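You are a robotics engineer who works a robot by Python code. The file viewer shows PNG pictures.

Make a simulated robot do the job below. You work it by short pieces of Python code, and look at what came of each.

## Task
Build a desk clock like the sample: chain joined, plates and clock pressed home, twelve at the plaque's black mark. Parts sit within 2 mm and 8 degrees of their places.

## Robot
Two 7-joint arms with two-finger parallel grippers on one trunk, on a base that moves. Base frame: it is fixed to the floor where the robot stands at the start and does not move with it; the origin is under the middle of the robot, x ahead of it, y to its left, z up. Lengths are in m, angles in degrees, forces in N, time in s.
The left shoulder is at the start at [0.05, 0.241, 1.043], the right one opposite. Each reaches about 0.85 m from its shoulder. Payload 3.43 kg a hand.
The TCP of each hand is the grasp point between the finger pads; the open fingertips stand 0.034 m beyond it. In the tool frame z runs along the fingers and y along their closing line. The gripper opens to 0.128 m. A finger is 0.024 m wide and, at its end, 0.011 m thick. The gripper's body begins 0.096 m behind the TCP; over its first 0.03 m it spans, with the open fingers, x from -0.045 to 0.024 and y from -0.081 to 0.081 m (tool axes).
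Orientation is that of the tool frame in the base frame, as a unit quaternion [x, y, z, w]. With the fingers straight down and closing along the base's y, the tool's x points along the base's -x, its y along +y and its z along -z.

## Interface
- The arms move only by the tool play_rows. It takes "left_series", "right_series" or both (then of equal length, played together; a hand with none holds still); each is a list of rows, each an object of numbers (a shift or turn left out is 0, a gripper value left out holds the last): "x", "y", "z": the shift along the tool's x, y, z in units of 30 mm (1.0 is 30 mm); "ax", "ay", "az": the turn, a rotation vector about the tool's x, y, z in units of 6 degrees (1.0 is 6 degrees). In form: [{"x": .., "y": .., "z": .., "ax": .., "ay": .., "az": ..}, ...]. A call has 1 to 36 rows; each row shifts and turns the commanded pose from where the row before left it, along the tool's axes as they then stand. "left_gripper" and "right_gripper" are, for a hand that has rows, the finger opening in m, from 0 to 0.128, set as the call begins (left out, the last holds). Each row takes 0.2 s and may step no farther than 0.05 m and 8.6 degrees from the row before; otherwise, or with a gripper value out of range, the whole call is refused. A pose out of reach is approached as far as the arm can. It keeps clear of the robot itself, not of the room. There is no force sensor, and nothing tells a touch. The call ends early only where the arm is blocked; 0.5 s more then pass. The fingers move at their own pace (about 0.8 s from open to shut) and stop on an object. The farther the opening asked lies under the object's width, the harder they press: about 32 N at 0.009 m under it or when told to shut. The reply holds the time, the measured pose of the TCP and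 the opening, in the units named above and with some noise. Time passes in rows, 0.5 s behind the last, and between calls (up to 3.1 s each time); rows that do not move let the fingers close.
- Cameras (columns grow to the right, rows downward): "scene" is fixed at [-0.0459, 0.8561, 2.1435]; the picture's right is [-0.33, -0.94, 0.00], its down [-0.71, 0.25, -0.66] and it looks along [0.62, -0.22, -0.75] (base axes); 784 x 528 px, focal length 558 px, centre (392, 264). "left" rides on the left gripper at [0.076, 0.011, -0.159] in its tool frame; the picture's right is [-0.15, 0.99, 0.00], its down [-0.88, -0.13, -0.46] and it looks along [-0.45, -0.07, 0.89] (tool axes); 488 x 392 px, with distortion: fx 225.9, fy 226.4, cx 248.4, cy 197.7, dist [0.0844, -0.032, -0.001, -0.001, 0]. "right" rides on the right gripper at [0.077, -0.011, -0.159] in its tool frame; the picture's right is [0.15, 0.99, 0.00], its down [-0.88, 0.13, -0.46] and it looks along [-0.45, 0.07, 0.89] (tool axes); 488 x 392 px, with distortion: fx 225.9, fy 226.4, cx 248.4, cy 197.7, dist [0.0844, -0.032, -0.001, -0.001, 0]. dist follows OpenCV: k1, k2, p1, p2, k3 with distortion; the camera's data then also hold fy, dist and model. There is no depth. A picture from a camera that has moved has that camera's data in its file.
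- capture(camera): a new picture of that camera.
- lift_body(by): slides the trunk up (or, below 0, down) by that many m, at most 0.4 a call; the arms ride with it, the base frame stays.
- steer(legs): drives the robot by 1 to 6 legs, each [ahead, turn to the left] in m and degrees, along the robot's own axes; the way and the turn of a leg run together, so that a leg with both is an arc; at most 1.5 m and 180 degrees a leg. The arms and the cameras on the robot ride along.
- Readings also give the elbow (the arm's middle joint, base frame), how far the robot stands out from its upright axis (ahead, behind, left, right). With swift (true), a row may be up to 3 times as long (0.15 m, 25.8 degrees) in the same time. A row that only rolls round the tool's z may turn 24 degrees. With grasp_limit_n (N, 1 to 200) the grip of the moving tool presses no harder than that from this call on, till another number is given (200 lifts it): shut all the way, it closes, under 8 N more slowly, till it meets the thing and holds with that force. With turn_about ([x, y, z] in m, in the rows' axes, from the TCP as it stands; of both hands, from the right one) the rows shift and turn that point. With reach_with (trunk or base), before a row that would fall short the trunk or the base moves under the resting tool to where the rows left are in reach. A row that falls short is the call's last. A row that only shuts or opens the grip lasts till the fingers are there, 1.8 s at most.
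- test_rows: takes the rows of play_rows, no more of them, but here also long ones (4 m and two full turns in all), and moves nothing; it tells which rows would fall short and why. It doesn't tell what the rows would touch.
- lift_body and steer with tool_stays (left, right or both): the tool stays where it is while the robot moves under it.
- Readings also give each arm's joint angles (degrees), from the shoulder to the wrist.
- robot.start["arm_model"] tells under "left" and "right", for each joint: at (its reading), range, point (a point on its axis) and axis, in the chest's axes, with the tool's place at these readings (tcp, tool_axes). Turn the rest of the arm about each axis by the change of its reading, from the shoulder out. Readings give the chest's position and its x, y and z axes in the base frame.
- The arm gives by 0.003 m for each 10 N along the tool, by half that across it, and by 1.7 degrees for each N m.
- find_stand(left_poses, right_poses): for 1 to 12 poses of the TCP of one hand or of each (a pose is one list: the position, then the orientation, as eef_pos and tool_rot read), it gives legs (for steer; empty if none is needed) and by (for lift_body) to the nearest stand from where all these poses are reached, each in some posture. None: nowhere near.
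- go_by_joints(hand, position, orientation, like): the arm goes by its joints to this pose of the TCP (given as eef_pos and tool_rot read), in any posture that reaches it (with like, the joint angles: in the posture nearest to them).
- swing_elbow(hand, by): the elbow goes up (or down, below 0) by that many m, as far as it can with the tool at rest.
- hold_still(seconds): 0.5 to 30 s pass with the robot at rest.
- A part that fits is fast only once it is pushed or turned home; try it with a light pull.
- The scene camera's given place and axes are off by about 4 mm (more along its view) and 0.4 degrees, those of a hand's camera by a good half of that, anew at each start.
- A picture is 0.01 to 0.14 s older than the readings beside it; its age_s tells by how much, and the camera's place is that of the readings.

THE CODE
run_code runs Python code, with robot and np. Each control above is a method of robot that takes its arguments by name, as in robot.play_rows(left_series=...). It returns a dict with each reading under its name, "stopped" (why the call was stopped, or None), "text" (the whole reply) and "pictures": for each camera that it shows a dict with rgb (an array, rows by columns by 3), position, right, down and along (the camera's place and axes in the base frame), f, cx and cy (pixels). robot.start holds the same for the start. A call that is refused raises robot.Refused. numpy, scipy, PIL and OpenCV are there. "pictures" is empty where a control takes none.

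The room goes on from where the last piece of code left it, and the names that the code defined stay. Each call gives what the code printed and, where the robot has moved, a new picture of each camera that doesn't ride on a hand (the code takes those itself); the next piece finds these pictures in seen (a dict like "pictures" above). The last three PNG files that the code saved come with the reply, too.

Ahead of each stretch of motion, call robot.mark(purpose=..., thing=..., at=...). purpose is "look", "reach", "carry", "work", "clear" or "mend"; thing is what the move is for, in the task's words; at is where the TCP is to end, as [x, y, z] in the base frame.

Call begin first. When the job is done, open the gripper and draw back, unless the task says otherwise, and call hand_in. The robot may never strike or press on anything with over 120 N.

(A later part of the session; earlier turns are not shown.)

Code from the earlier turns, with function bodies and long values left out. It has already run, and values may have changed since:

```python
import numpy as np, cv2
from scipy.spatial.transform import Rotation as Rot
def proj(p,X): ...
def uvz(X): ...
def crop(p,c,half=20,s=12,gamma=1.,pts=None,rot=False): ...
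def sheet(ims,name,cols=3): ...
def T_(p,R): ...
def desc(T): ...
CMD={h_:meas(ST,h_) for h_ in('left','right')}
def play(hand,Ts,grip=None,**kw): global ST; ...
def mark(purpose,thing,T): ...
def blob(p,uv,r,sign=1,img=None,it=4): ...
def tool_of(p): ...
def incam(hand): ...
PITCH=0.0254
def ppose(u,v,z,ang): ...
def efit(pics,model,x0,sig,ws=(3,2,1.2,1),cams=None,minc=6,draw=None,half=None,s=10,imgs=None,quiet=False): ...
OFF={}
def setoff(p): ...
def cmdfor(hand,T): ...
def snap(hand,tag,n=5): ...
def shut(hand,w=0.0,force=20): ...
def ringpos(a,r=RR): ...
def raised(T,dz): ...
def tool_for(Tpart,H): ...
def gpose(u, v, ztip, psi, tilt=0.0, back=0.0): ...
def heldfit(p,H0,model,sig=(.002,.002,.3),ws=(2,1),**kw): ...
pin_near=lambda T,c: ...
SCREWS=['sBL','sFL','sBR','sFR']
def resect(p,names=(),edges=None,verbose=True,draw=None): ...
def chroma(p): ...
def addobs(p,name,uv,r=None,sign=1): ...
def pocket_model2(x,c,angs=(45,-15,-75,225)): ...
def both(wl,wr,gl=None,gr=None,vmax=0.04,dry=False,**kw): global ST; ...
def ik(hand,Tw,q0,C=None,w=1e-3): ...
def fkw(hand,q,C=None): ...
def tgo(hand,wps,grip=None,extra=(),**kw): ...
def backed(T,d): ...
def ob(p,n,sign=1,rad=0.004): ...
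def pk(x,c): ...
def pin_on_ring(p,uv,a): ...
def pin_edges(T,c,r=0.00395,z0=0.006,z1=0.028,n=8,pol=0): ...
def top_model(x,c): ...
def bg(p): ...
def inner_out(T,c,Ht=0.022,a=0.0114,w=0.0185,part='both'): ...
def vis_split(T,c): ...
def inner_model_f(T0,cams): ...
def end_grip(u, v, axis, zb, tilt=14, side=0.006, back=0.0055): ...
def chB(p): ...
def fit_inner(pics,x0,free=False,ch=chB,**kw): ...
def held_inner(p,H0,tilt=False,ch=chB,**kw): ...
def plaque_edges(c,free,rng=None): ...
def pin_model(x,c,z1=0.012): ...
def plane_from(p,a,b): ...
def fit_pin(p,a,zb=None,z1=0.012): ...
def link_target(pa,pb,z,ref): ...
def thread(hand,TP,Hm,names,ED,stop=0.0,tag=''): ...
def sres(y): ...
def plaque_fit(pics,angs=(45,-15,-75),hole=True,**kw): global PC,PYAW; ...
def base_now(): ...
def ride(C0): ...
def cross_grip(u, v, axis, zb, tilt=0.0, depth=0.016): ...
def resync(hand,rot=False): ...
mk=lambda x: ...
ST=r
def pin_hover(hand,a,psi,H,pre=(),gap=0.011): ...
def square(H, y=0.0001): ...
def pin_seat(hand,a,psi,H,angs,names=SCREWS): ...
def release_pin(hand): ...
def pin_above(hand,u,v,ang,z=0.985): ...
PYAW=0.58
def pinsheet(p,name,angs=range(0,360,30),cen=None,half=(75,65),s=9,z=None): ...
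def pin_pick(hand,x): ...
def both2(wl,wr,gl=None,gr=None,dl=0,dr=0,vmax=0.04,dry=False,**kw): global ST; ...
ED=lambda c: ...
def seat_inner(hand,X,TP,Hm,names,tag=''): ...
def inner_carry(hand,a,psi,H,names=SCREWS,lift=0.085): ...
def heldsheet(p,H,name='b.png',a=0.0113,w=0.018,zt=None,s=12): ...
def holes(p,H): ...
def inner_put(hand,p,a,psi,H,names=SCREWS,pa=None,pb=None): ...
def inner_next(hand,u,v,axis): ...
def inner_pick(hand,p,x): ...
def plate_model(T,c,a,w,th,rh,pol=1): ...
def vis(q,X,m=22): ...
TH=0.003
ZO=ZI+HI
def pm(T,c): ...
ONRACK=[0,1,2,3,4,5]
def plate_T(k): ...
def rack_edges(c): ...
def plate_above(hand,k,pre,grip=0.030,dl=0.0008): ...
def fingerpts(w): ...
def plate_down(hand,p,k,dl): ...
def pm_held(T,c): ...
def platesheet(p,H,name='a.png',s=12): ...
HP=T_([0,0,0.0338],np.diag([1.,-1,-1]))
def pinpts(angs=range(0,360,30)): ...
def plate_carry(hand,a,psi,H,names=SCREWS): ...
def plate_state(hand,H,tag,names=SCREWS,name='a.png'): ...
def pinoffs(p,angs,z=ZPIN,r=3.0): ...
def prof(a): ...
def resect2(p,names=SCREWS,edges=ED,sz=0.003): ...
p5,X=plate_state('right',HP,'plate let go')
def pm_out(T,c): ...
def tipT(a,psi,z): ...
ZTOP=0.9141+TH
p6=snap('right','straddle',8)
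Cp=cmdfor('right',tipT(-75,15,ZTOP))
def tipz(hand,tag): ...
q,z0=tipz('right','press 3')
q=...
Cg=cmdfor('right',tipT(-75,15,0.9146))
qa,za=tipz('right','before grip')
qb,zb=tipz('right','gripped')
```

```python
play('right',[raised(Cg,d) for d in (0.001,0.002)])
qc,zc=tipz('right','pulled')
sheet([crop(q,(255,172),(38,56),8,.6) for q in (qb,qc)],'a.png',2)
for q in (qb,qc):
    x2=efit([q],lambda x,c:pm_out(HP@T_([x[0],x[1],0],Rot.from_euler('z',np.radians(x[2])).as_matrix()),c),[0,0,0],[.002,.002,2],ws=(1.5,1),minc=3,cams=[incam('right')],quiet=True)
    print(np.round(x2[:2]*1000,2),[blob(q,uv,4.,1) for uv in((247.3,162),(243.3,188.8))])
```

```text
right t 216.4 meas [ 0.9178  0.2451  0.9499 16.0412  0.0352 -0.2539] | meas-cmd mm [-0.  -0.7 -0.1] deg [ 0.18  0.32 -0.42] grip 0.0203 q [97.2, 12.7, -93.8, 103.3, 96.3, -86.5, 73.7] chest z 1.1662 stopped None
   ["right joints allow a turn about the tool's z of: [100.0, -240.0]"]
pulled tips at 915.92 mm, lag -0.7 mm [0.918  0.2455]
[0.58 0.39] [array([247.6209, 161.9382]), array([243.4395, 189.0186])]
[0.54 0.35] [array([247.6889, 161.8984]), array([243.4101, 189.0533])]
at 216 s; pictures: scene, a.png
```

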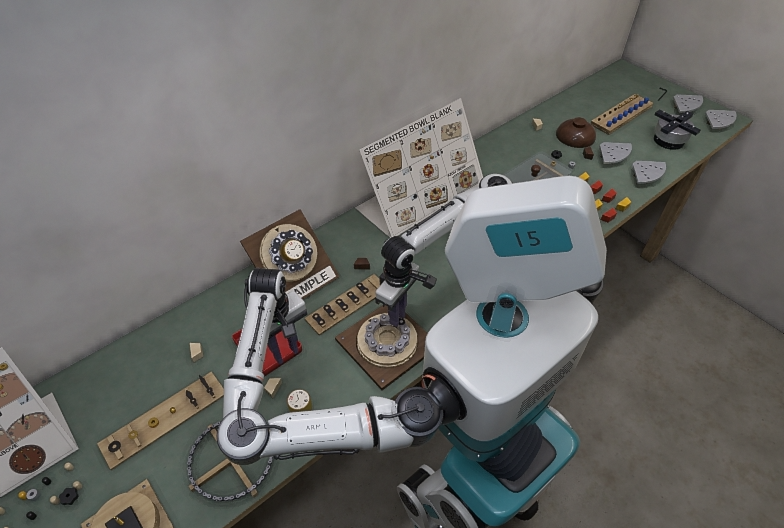

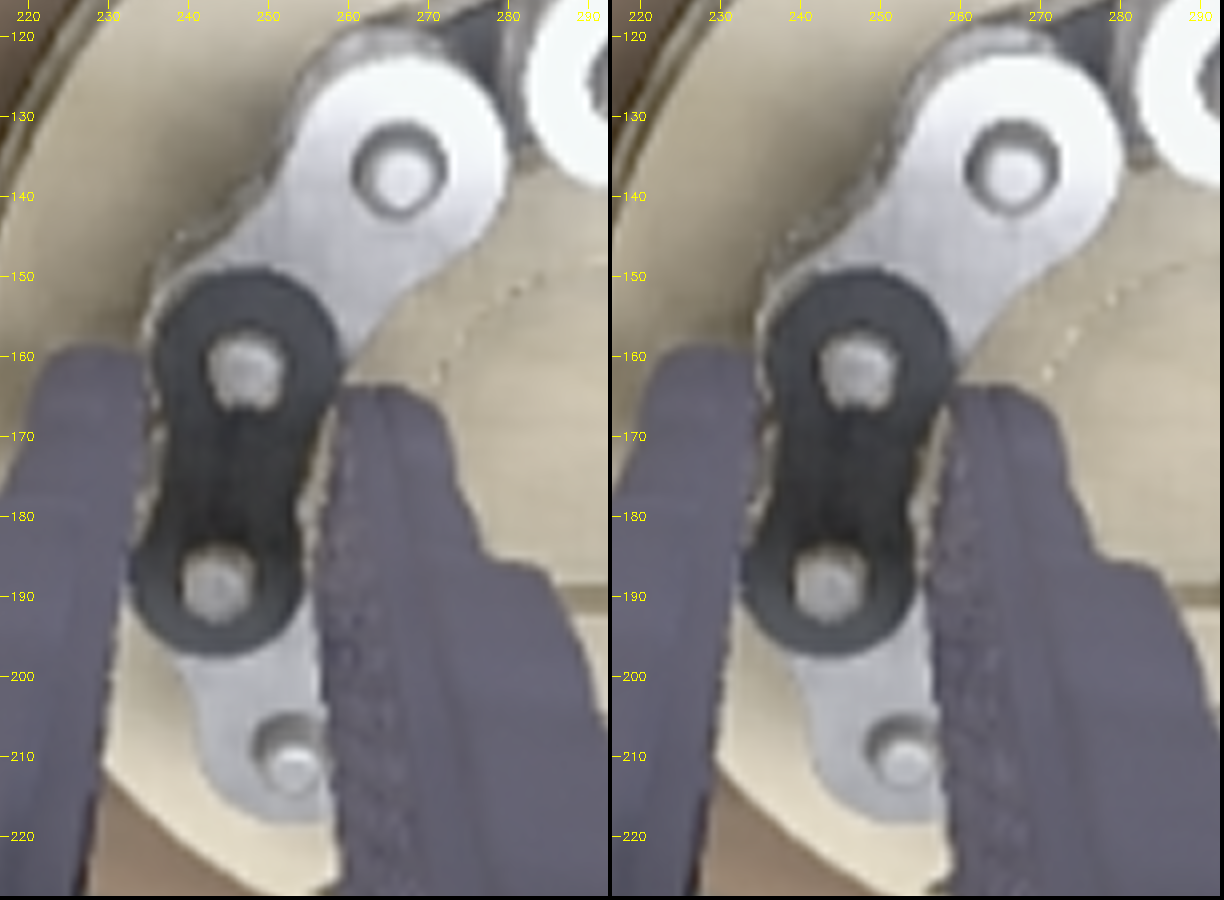

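```python
play('right',[raised(Cg,d) for d in (0.0008,-0.0006)])
mark('clear','plate',raised(CMD['right'],0.04))
shut('right',0.030,30)
q=snap('right','plate -75 done',8);resect(q,SCREWS,ED);pinsheet(q,'c.png',half=(80,70),s=8)
DL=-0.0012
pR,x=plate_above('right',4,[raised(CMD['right'],0.035)],grip=None,dl=DL)
```

```text
right t 217.0 meas [ 0.9175  0.2468  0.9497 16.0412  0.0352 -0.2539] | meas-cmd mm [-0.4  1.   2.3] deg [ 0.18  0.32 -0.42] grip 0.0203 q [97.1, 12.6, -93.9, 103.3, 96.1, -86.3, 73.8] chest z 1.1663 stopped None
   ["right joints allow a turn about the tool's z of: [100.0, -240.0]"]
right t 217.8 meas [ 0.9183  0.2467  0.9468 16.0413  0.0719 -0.1453] | meas-cmd mm [ 0.5  0.9 -0.6] deg [ 0.18  0.36 -0.31] grip 0.0303 q [96.9, 12.6, -93.9, 103.3, 96.0, -86.2, 73.8] chest z 1.1662 stopped None
   ["right joints allow a turn about the tool's z of: [100.0, -240.0]"]
resect [ 1.5  0.5  0.   0.3  0.3 -0.3] pts ['sFL', 'sFR'] [ 0.2  0.4 -0.3  0.4] edges 126 med 0.17
9 every row is in reach
right t 219.8 meas [ 1.0897  0.2294  0.9236  0.7133  0.1124 -0.0219] | meas-cmd mm [ 0.4 -1.5  0.1] deg [ 0.28  0.11 -0.02] grip 0.0303 q [92.1, 3.6, -94.8, 59.7, 94.0, -87.0, 54.9] chest z 1.1655 stopped None
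   ["right joints allow a turn about the tool's z of: [120.0, -220.0]"]
resect [0.5 2.  0.3 0.4 0.1 0.5] pts ['sBL', 'sBR'] [ 0.2 -0.  -0.2 -0.6] edges 522 med 0.12
fit [1.0892 0.2309 0.3459] sd [0.0001 0.     0.1945] n 112 med px 0.10
vs stored [-0.09 -0.04 -0.09]
at 220 s; pictures: scene, c.png, a.png, b.png
```

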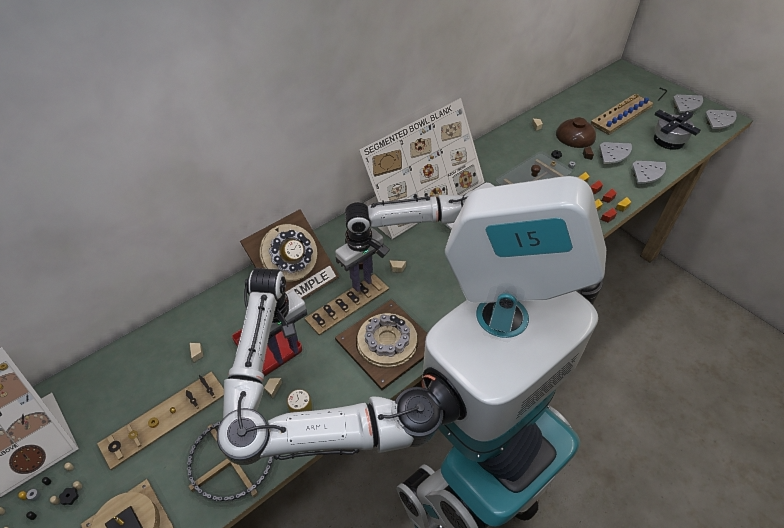

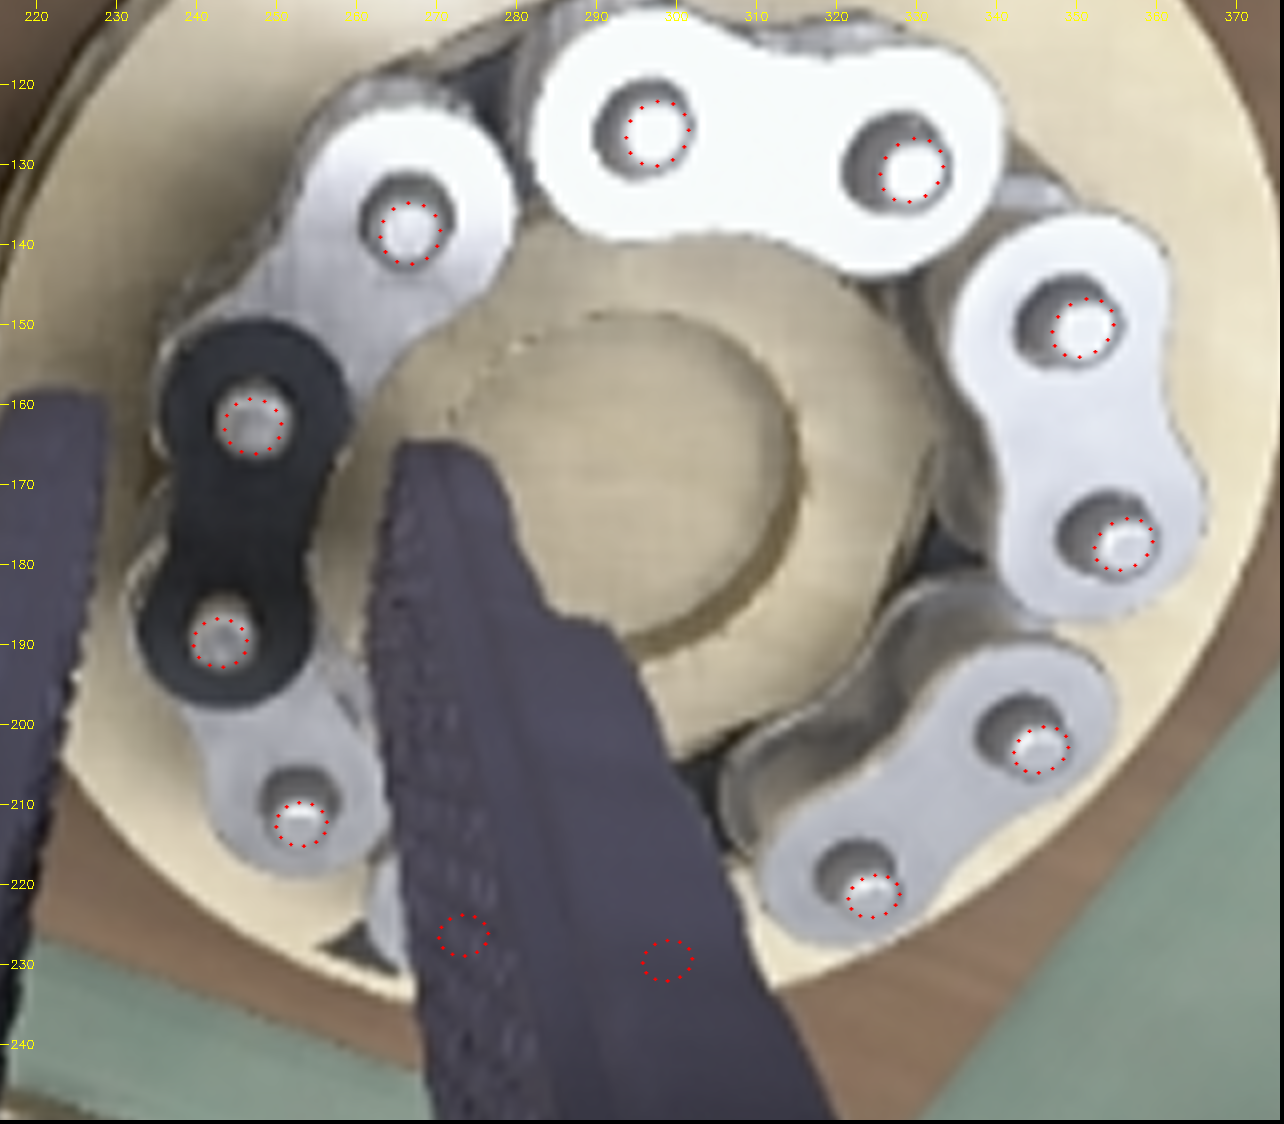

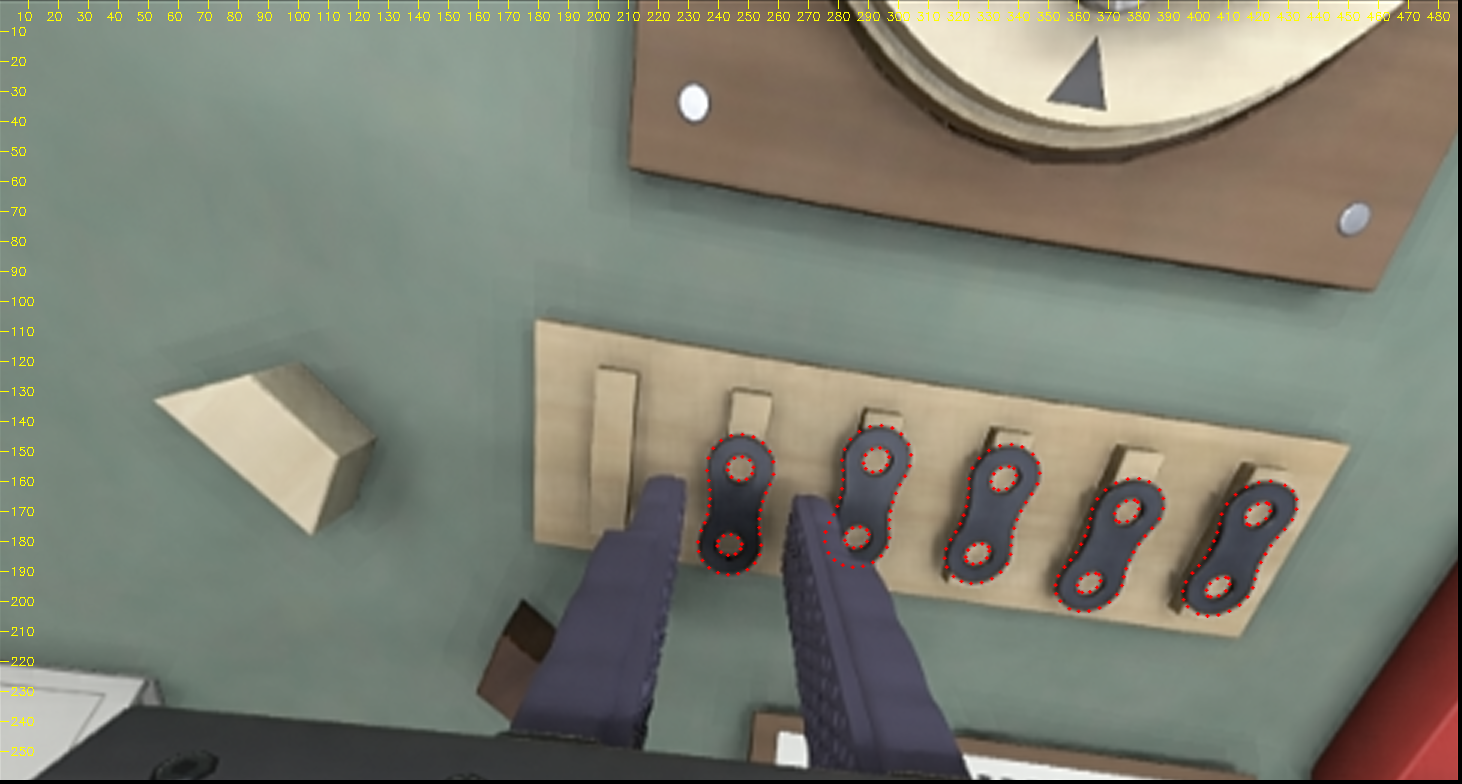

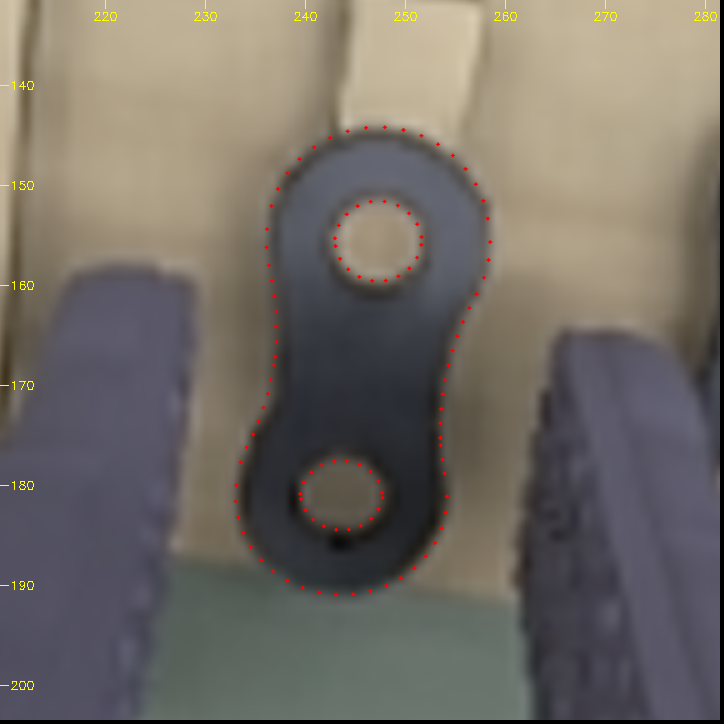

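```python
p,H0=plate_down('right',pR,4,-0.0009)
```

```text
off [-0.14  0.19  0.79] [-0.08 -0.12  0.06]
right t 220.8 meas [ 1.0896  0.2301  0.9092  0.7134  0.2249 -0.0437] | meas-cmd mm [ 0.2 -0.7  0.8] deg [ 0.34  0.34 -0.13] grip 0.0303 q [90.5, 3.7, -95.6, 60.0, 93.0, -85.4, 55.1] chest z 1.1671 stopped None
   ["right joints allow a turn about the tool's z of: [120.0, -220.0]"]
resect [ 1.5  1.6 -0.1  0.2 -0.1  1. ] pts ['sBL', 'sBR'] [ 0.3 -0.1 -0.2 -0.7] edges 516 med 0.14
[[ 1.      0.0017 -0.0029 -0.0007]
 [ 0.0017 -1.     -0.0008 -0.0001]
 [-0.0029  0.0008 -1.      0.0351]
 [ 0.      0.      0.      1.    ]] tips under the plate by -1.11 mm
at 221 s; pictures: scene
```

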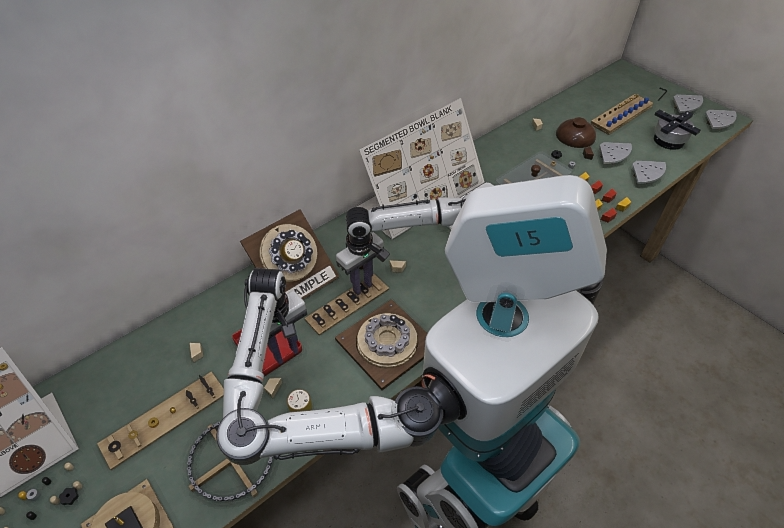

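```python
def plate_grip(hand,k,H0):
    shut(hand,0,30)
    p=snap(hand,'gripped plate',8)
    if k in ONRACK: ONRACK.remove(k)
    H=T_([H0[0,3],0,H0[2,3]],np.diag([1.,-1,-1]))
    H=heldfit(p,H,pm_held,sig=(.002,.002,.01),minc=3);print(np.round(H[:3,3],4),ST[hand+'_grip_width']);platesheet(p,H,'c.png')
    assert 0.019<ST[hand+'_grip_width']<0.0215
    return H
HP=plate_grip('right',4,H0)
mark('carry','plate',tool_for(ppose(*ringpos(-15),ZO,75+PYAW+180),HP))
play('right',[raised(CMD['right'],d) for d in (0.003,0.010,0.018)])
p=snap('right','lifted plate',8)
H2=heldfit(p,HP,pm_held,sig=(.002,.002,1),minc=3);platesheet(p,HP)
```

```text
right t 221.6 meas [ 1.0896  0.23    0.9093  0.7134  0.2249 -0.0437] | meas-cmd mm [ 0.2 -0.8  0.9] deg [ 0.34  0.34 -0.13] grip 0.0202 q [90.5, 3.7, -95.6, 60.1, 93.0, -85.4, 55.2] chest z 1.1671 stopped None
   ["right joints allow a turn about the tool's z of: [120.0, -220.0]"]
fit [-0.      0.0001 -0.0001] sd [0.0001 0.0001 0.01  ] n 67 med px 0.14
[-0.0007 -0.      0.0351] 0.0202
right t 222.6 meas [ 1.0881  0.2314  0.9285  0.7134  0.2249 -0.0437] | meas-cmd mm [-1.4  0.6  2.1] deg [ 0.34  0.34 -0.13] grip 0.0202 q [92.0, 3.9, -94.4, 60.3, 93.7, -87.2, 55.2] chest z 1.1671 stopped None
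   ["right joints allow a turn about the tool's z of: [120.0, -220.0]"]
fit [-0.     -0.     -0.3108] sd [0.0001 0.0001 0.3609] n 67 med px 0.20
at 223 s; pictures: scene, c.png, a.png
```

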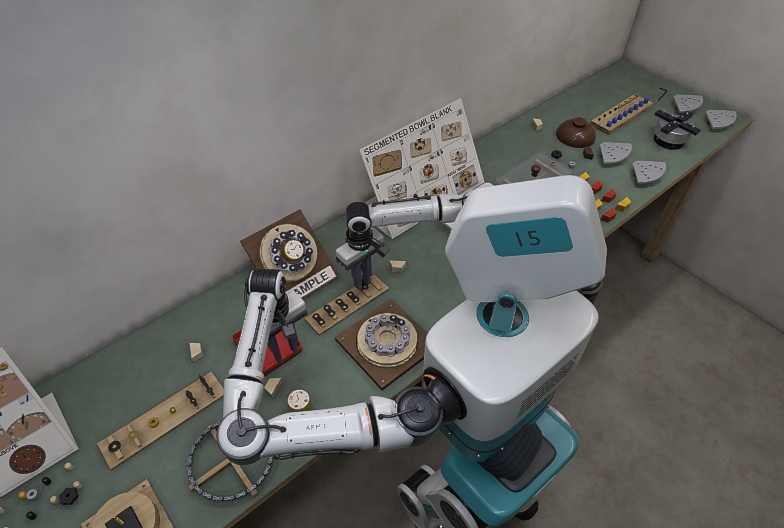

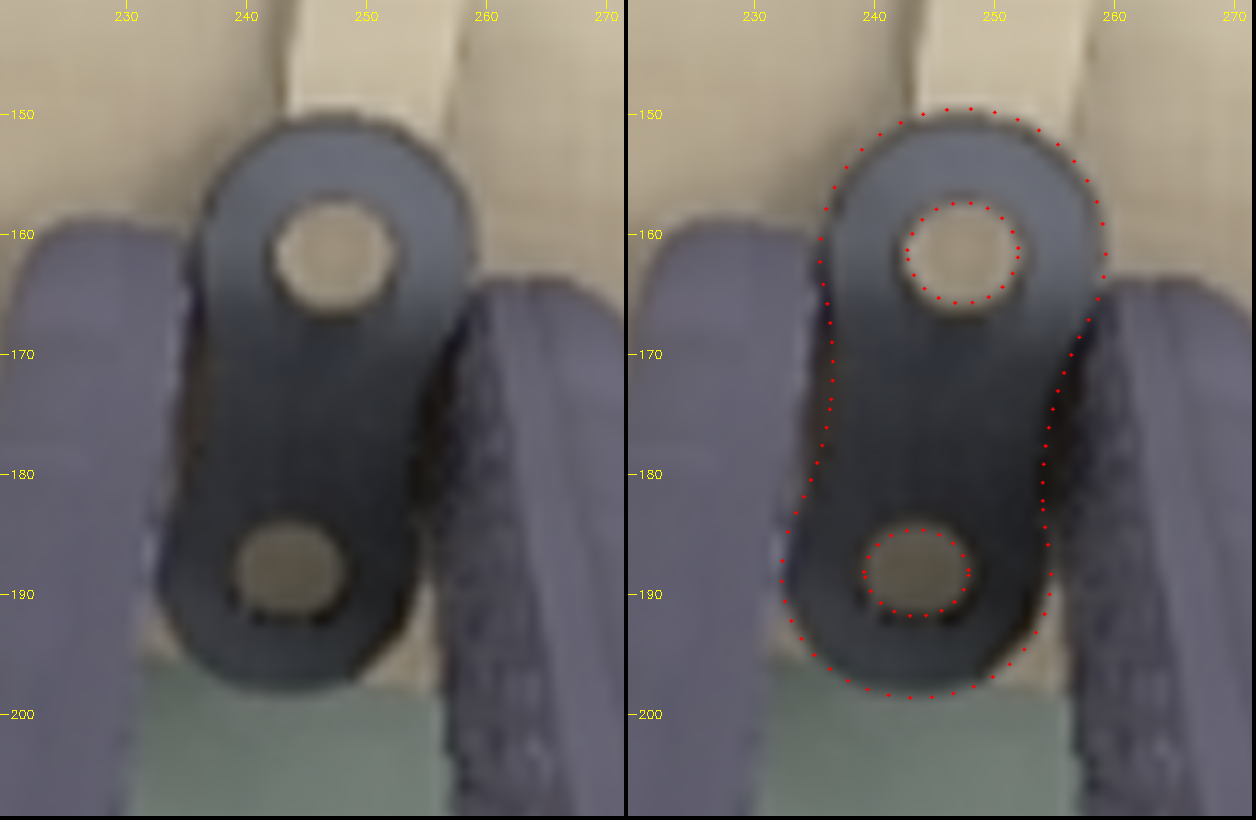

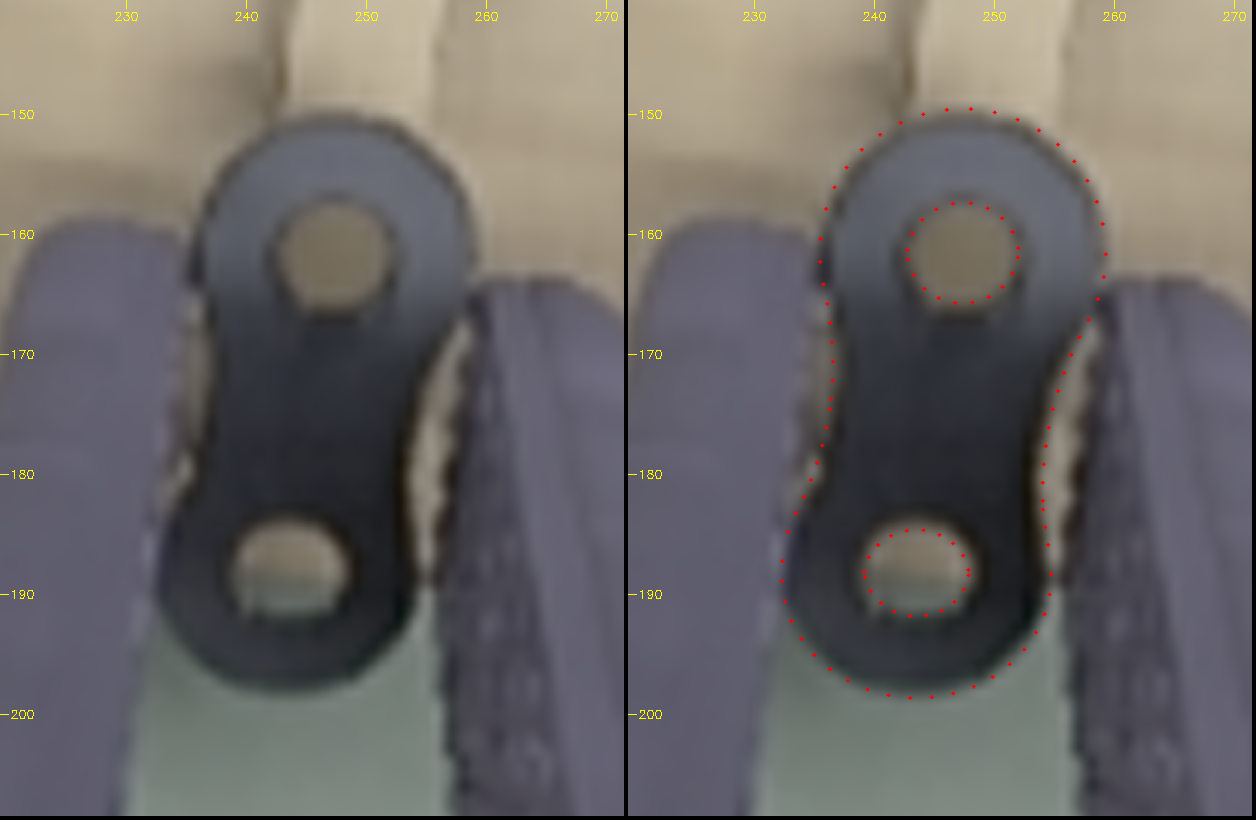

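```python
p=plate_carry('right',-15,75,HP)
```

```text
15 every row is in reach
right t 225.9 meas [ 0.9508  0.2785  0.9571 75.3468 -0.2567 -0.2286] | meas-cmd mm [-0.3 -0.1 -0. ] deg [-0.23 -0.26 -0.23] grip 0.0202 q [95.4, 6.0, -91.3, 91.1, 95.2, -89.4, 9.1] chest z 1.1669 stopped None
   ["right joints allow a turn about the tool's z of: [160.0, -180.0]"]
resect [ 0.5  0.4 -0.4  0.4  0.2  0.3] pts ['sFL', 'sBR', 'sFR'] [-0.   0.3  0.  -0.1  0.1 -0. ] edges 128 med 0.20
at 226 s; pictures: scene, a.png, b.png
```

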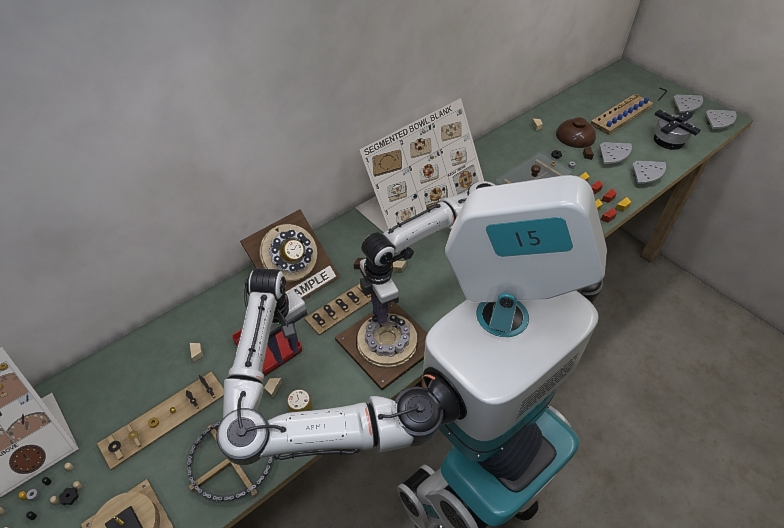

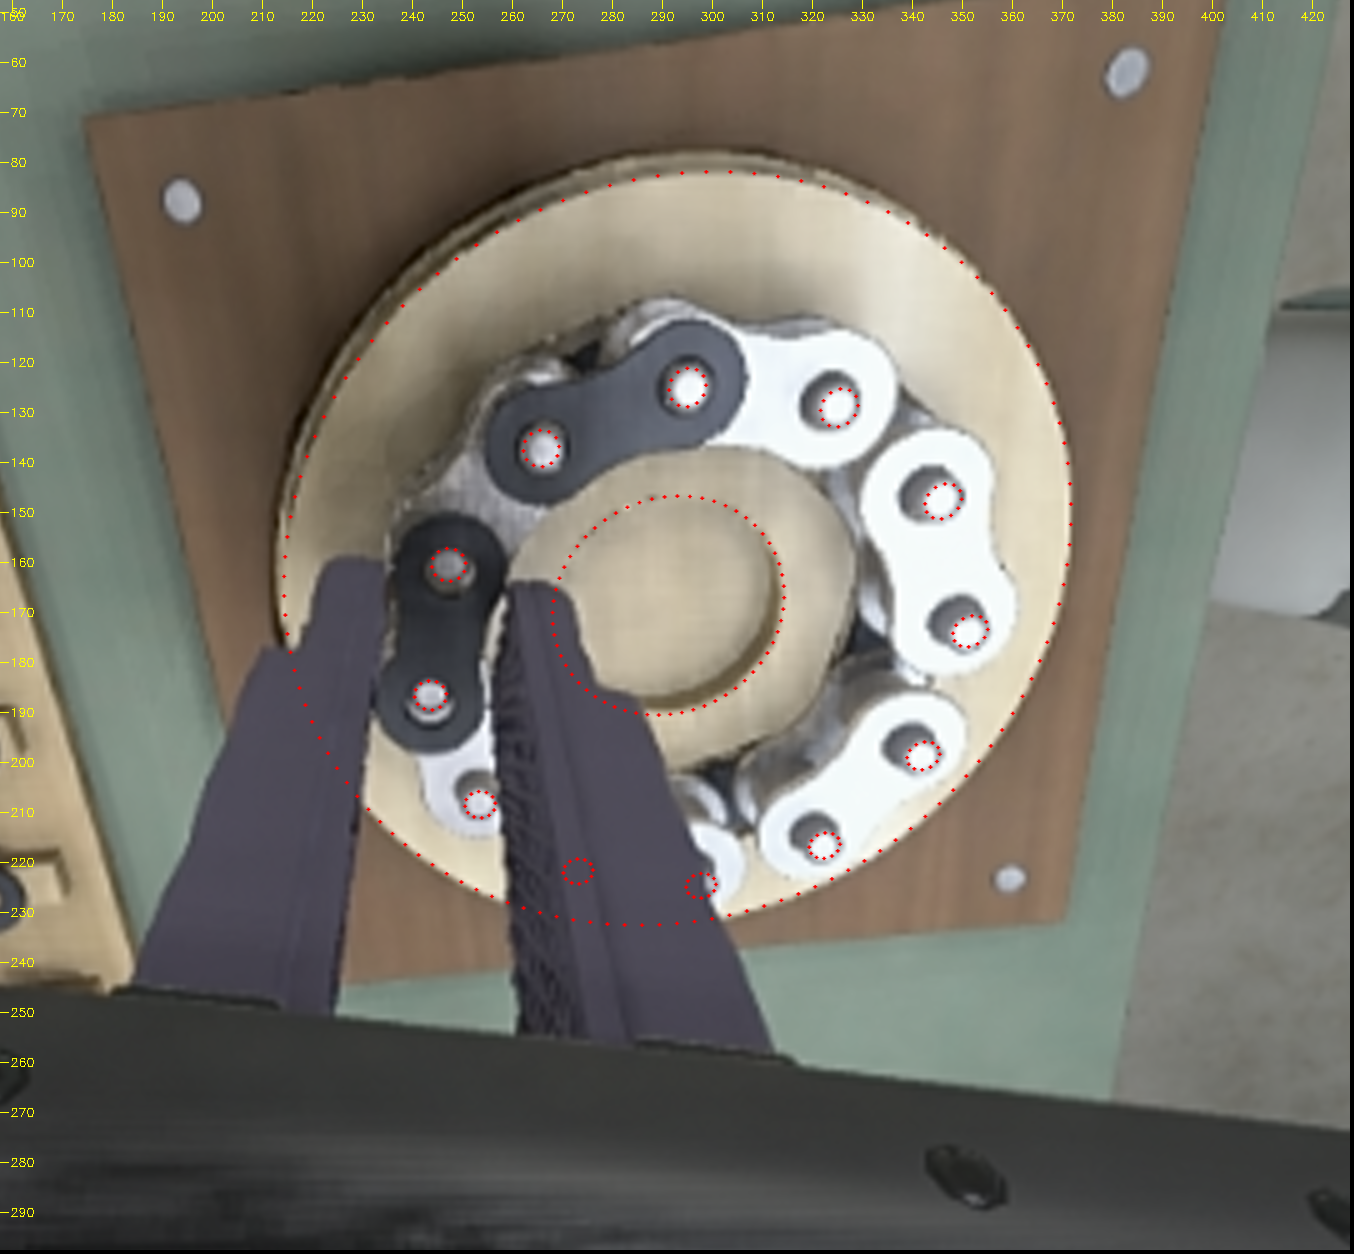

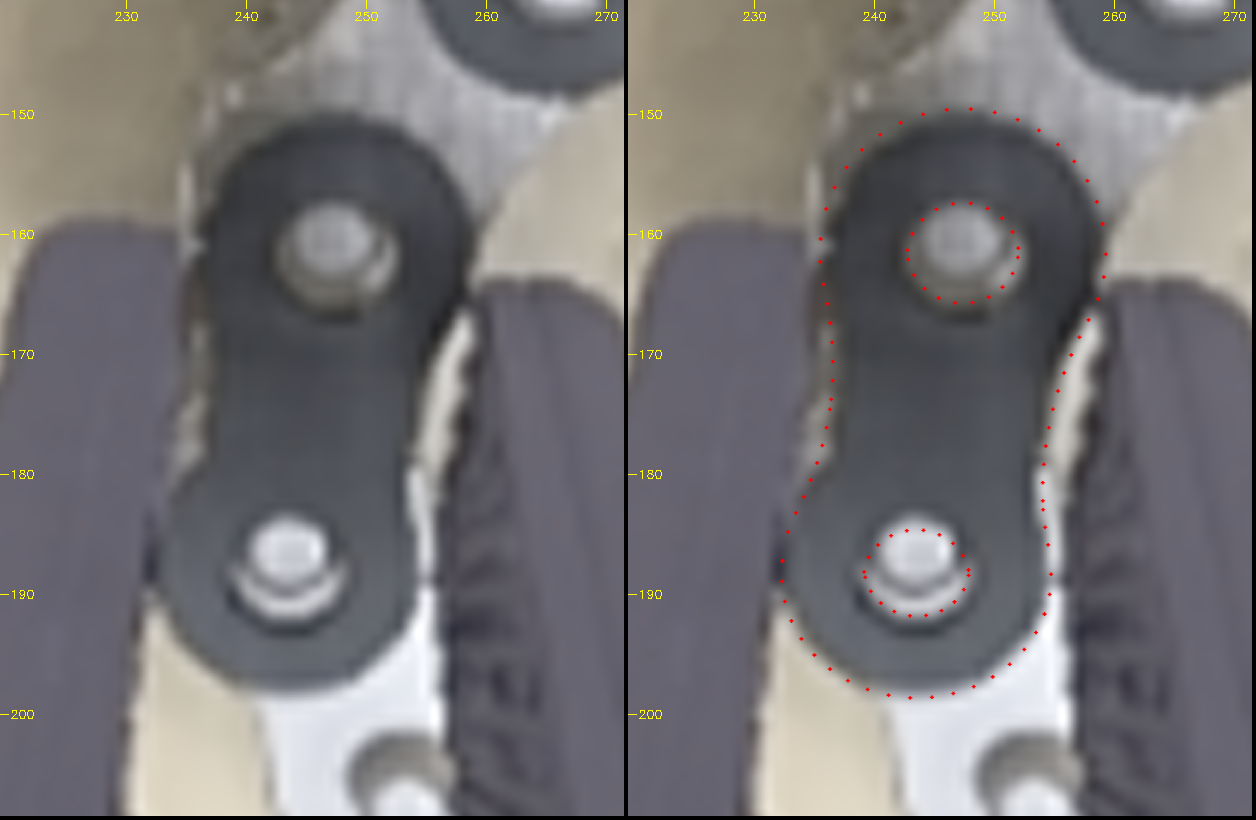

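```python
def plate_enter(hand,p,a,psi,H,dxy=(0,0)):
    setoff(p);TP=ppose(*(ringpos(a)+dxy),ZO,psi+PYAW+180);C=cmdfor(hand,tool_for(TP,H));mark('carry','plate',C)
    play(hand,[raised(C,d) for d in (0.0082,0.0068,0.005,0.003)])
    p1,X=plate_state(hand,H,'plate on pins %d'%a);print('off target mm',np.round((X[:2]-uvz(TP[:3,3])[:2])*1000,2));return p1,X,C
p1,X,C=plate_enter('right',p,-15,75,HP)
```

```text
off [-0.31 -0.63  0.1 ] [-0.25 -0.23 -0.19]
right t 226.9 meas [ 0.9517  0.2786  0.9516 75.8324  0.0101  0.1617] | meas-cmd mm [ 0.3 -0.6  1.2] deg [ 0.06 -0.17 -0.12] grip 0.0202 q [94.5, 6.1, -91.6, 90.8, 94.7, -88.8, 8.2] chest z 1.1669 stopped None
   ["right joints allow a turn about the tool's z of: [160.0, -180.0]"]
resect [0.5 0.7 1.2 0.8 0.2 0.1] pts ['sFL', 'sBR', 'sFR'] [-0.   0.3  0.   0.   0.1 -0. ] edges 130 med 0.21
plate at [0.9515 0.2792 0.9154] over seat 2.95 mm lag mm [ 0.31 -0.16 -0.05]
off target mm [ 0.19 -0.12]
at 227 s; pictures: scene, a.png
```

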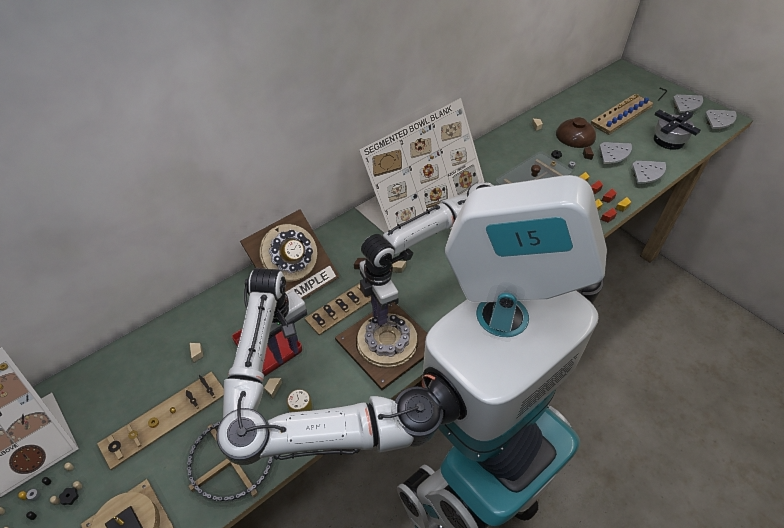

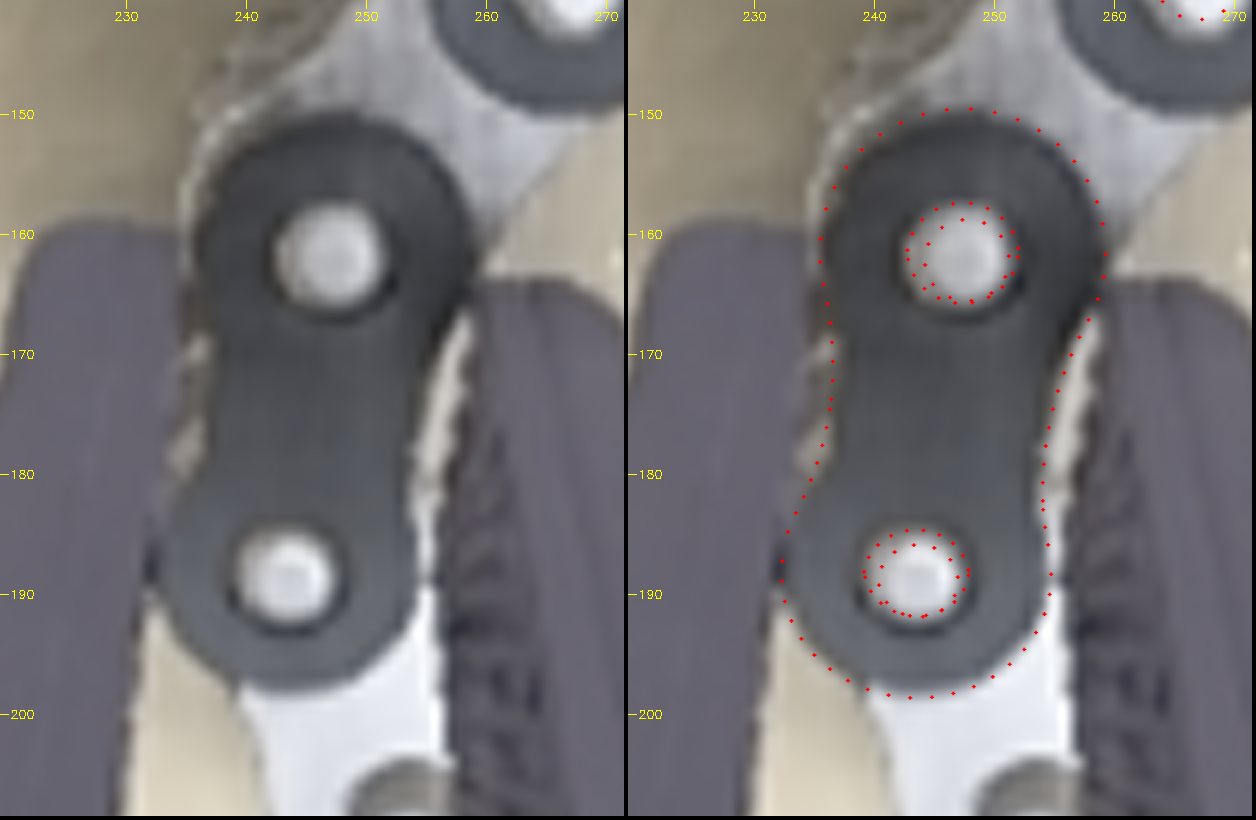

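```python
def pinblobs(q,H):
    ci=incam(q['hand']);o=[blob(q,proj(ci,(H@[s*PITCH/2,0,0.0042,1])[:3])[0],4.,1) for s in(1,-1)]
    return np.array([[np.nan]*2 if b is None else b for b in o])
def outline(q,H):
    return efit([q],lambda x,c:pm_out(H@T_([x[0],x[1],0],Rot.from_euler('z',np.radians(x[2])).as_matrix()),c),[0,0,0],[.002,.002,2],ws=(1.5,1),minc=3,cams=[incam(q['hand'])],quiet=True)[:2]*1000
mark('work','plate',raised(C,0.001))
play('right',[raised(C,d) for d in (0.001,-0.002,-0.006,-0.0095)])
p2,X=plate_state('right',HP,'plate pressed')
print('tips',uvz(tool_of(p2)[:3,3])[2]-0.034)
for q in (p1,p2): print(outline(q,HP),pinblobs(q,HP).ravel())
```

```text
right t 227.9 meas [ 0.9514  0.2782  0.9492 75.7568  0.2377 -0.0959] | meas-cmd mm [ 0.  -1.1 11.3] deg [-0.01  0.05 -0.38] grip 0.0202 q [94.1, 6.2, -91.7, 90.9, 94.1, -88.5, 8.3] chest z 1.1683 stopped None
   ["right joints allow a turn about the tool's z of: [160.0, -180.0]"]
resect [-0.7  0.4  2.4  0.5 -0.3  0.2] pts ['sFL', 'sBR', 'sFR'] [0.  0.4 0.1 0.1 0.  0.1] edges 131 med 0.16
plate at [0.9516 0.279  0.9131] over seat 0.66 mm lag mm [ 0.2  -0.34 10.16]
tips 0.9141652963825434
[0.113  0.2115] [247.5562 161.7253 243.7253 188.6478]
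[0.008  0.0906] [247.2043 162.7992 243.5735 189.9818]
at 228 s; pictures: scene, a.png
```

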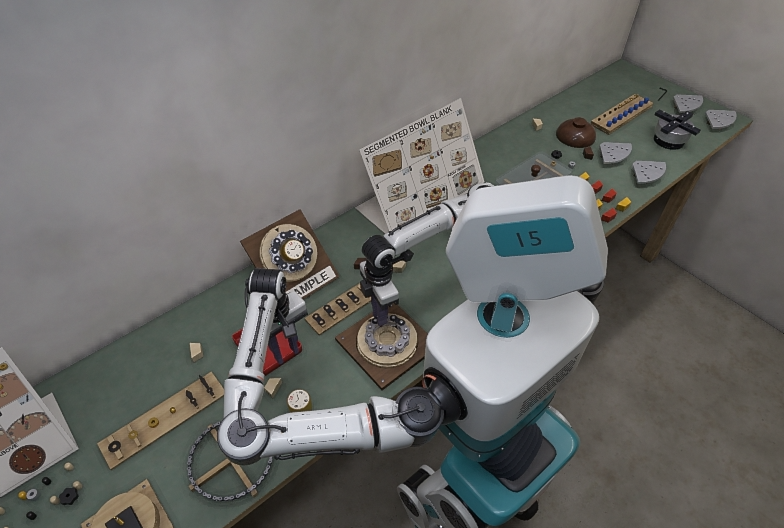

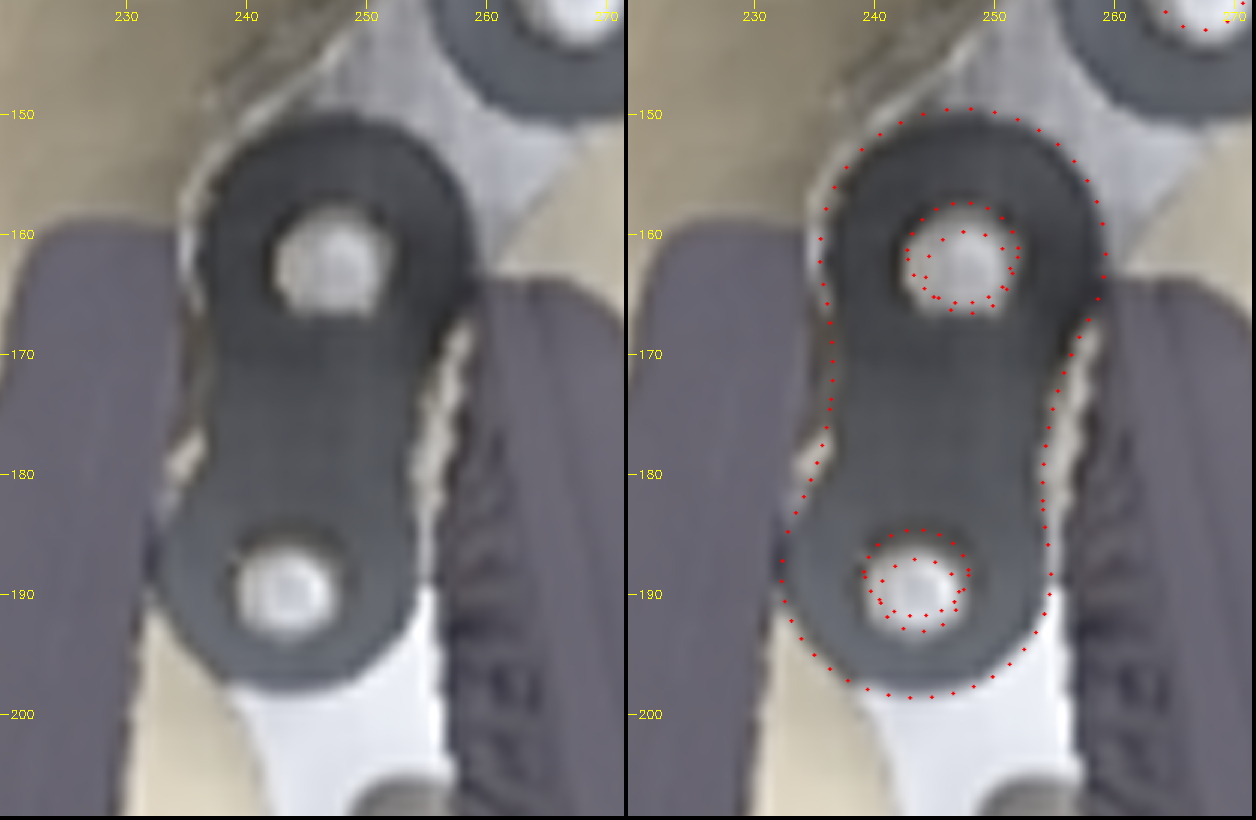

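```python
def plate_pull(hand,C,H,p2,X,up=0.0019):
    z=X[2]-ZO;mark('work','plate',raised(C,z+up))
    play(hand,[raised(C,z+d) for d in (-0.005,-0.001,0.0008,up)])
    p3,X3=plate_state(hand,H,'plate pulled',name='b.png');rise=(X3[2]-X[2])*1000
    d=pinblobs(p3,H)-pinblobs(p2,H);o=outline(p3,H)-outline(p2,H)
    print('rise %.2f mm; pins moved px'%rise,np.round(d.ravel(),2),'(loose would be %.2f in rows); plate moved in grip mm'%(-rise*0.45),np.round(o,2))
    return p3,X3,rise,d,o
p3,X3,rise,d,o=plate_pull('right',C,HP,p2,X)
sheet([crop(q,(255,172),(38,56),8,.6) for q in (p2,p3)],'a.png',2)
```

```text
right t 228.8 meas [ 0.9516  0.2781  0.9495 75.9183  0.0204  0.3236] | meas-cmd mm [ 0.2 -1.1 -0.5] deg [ 0.15 -0.16  0.04] grip 0.0202 q [94.2, 6.2, -91.5, 90.9, 94.3, -88.8, 8.3] chest z 1.1672 stopped None
   ["right joints allow a turn about the tool's z of: [160.0, -180.0]"]
resect [ 0.4  0.2  1.8  0.7  0.  -0.2] pts ['sFL', 'sBR', 'sFR'] [ 0.1  0.3 -0.   0.2  0.  -0.1] edges 133 med 0.17
plate at [0.9516 0.2789 0.9133] over seat 0.88 mm lag mm [ 0.41 -0.42 -1.68]
rise 0.22 mm; pins moved px [-0.05 -0.03  0.02 -0.03] (loose would be -0.10 in rows); plate moved in grip mm [-0.02  0.02]
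at 229 s; pictures: scene, b.png, a.png
```

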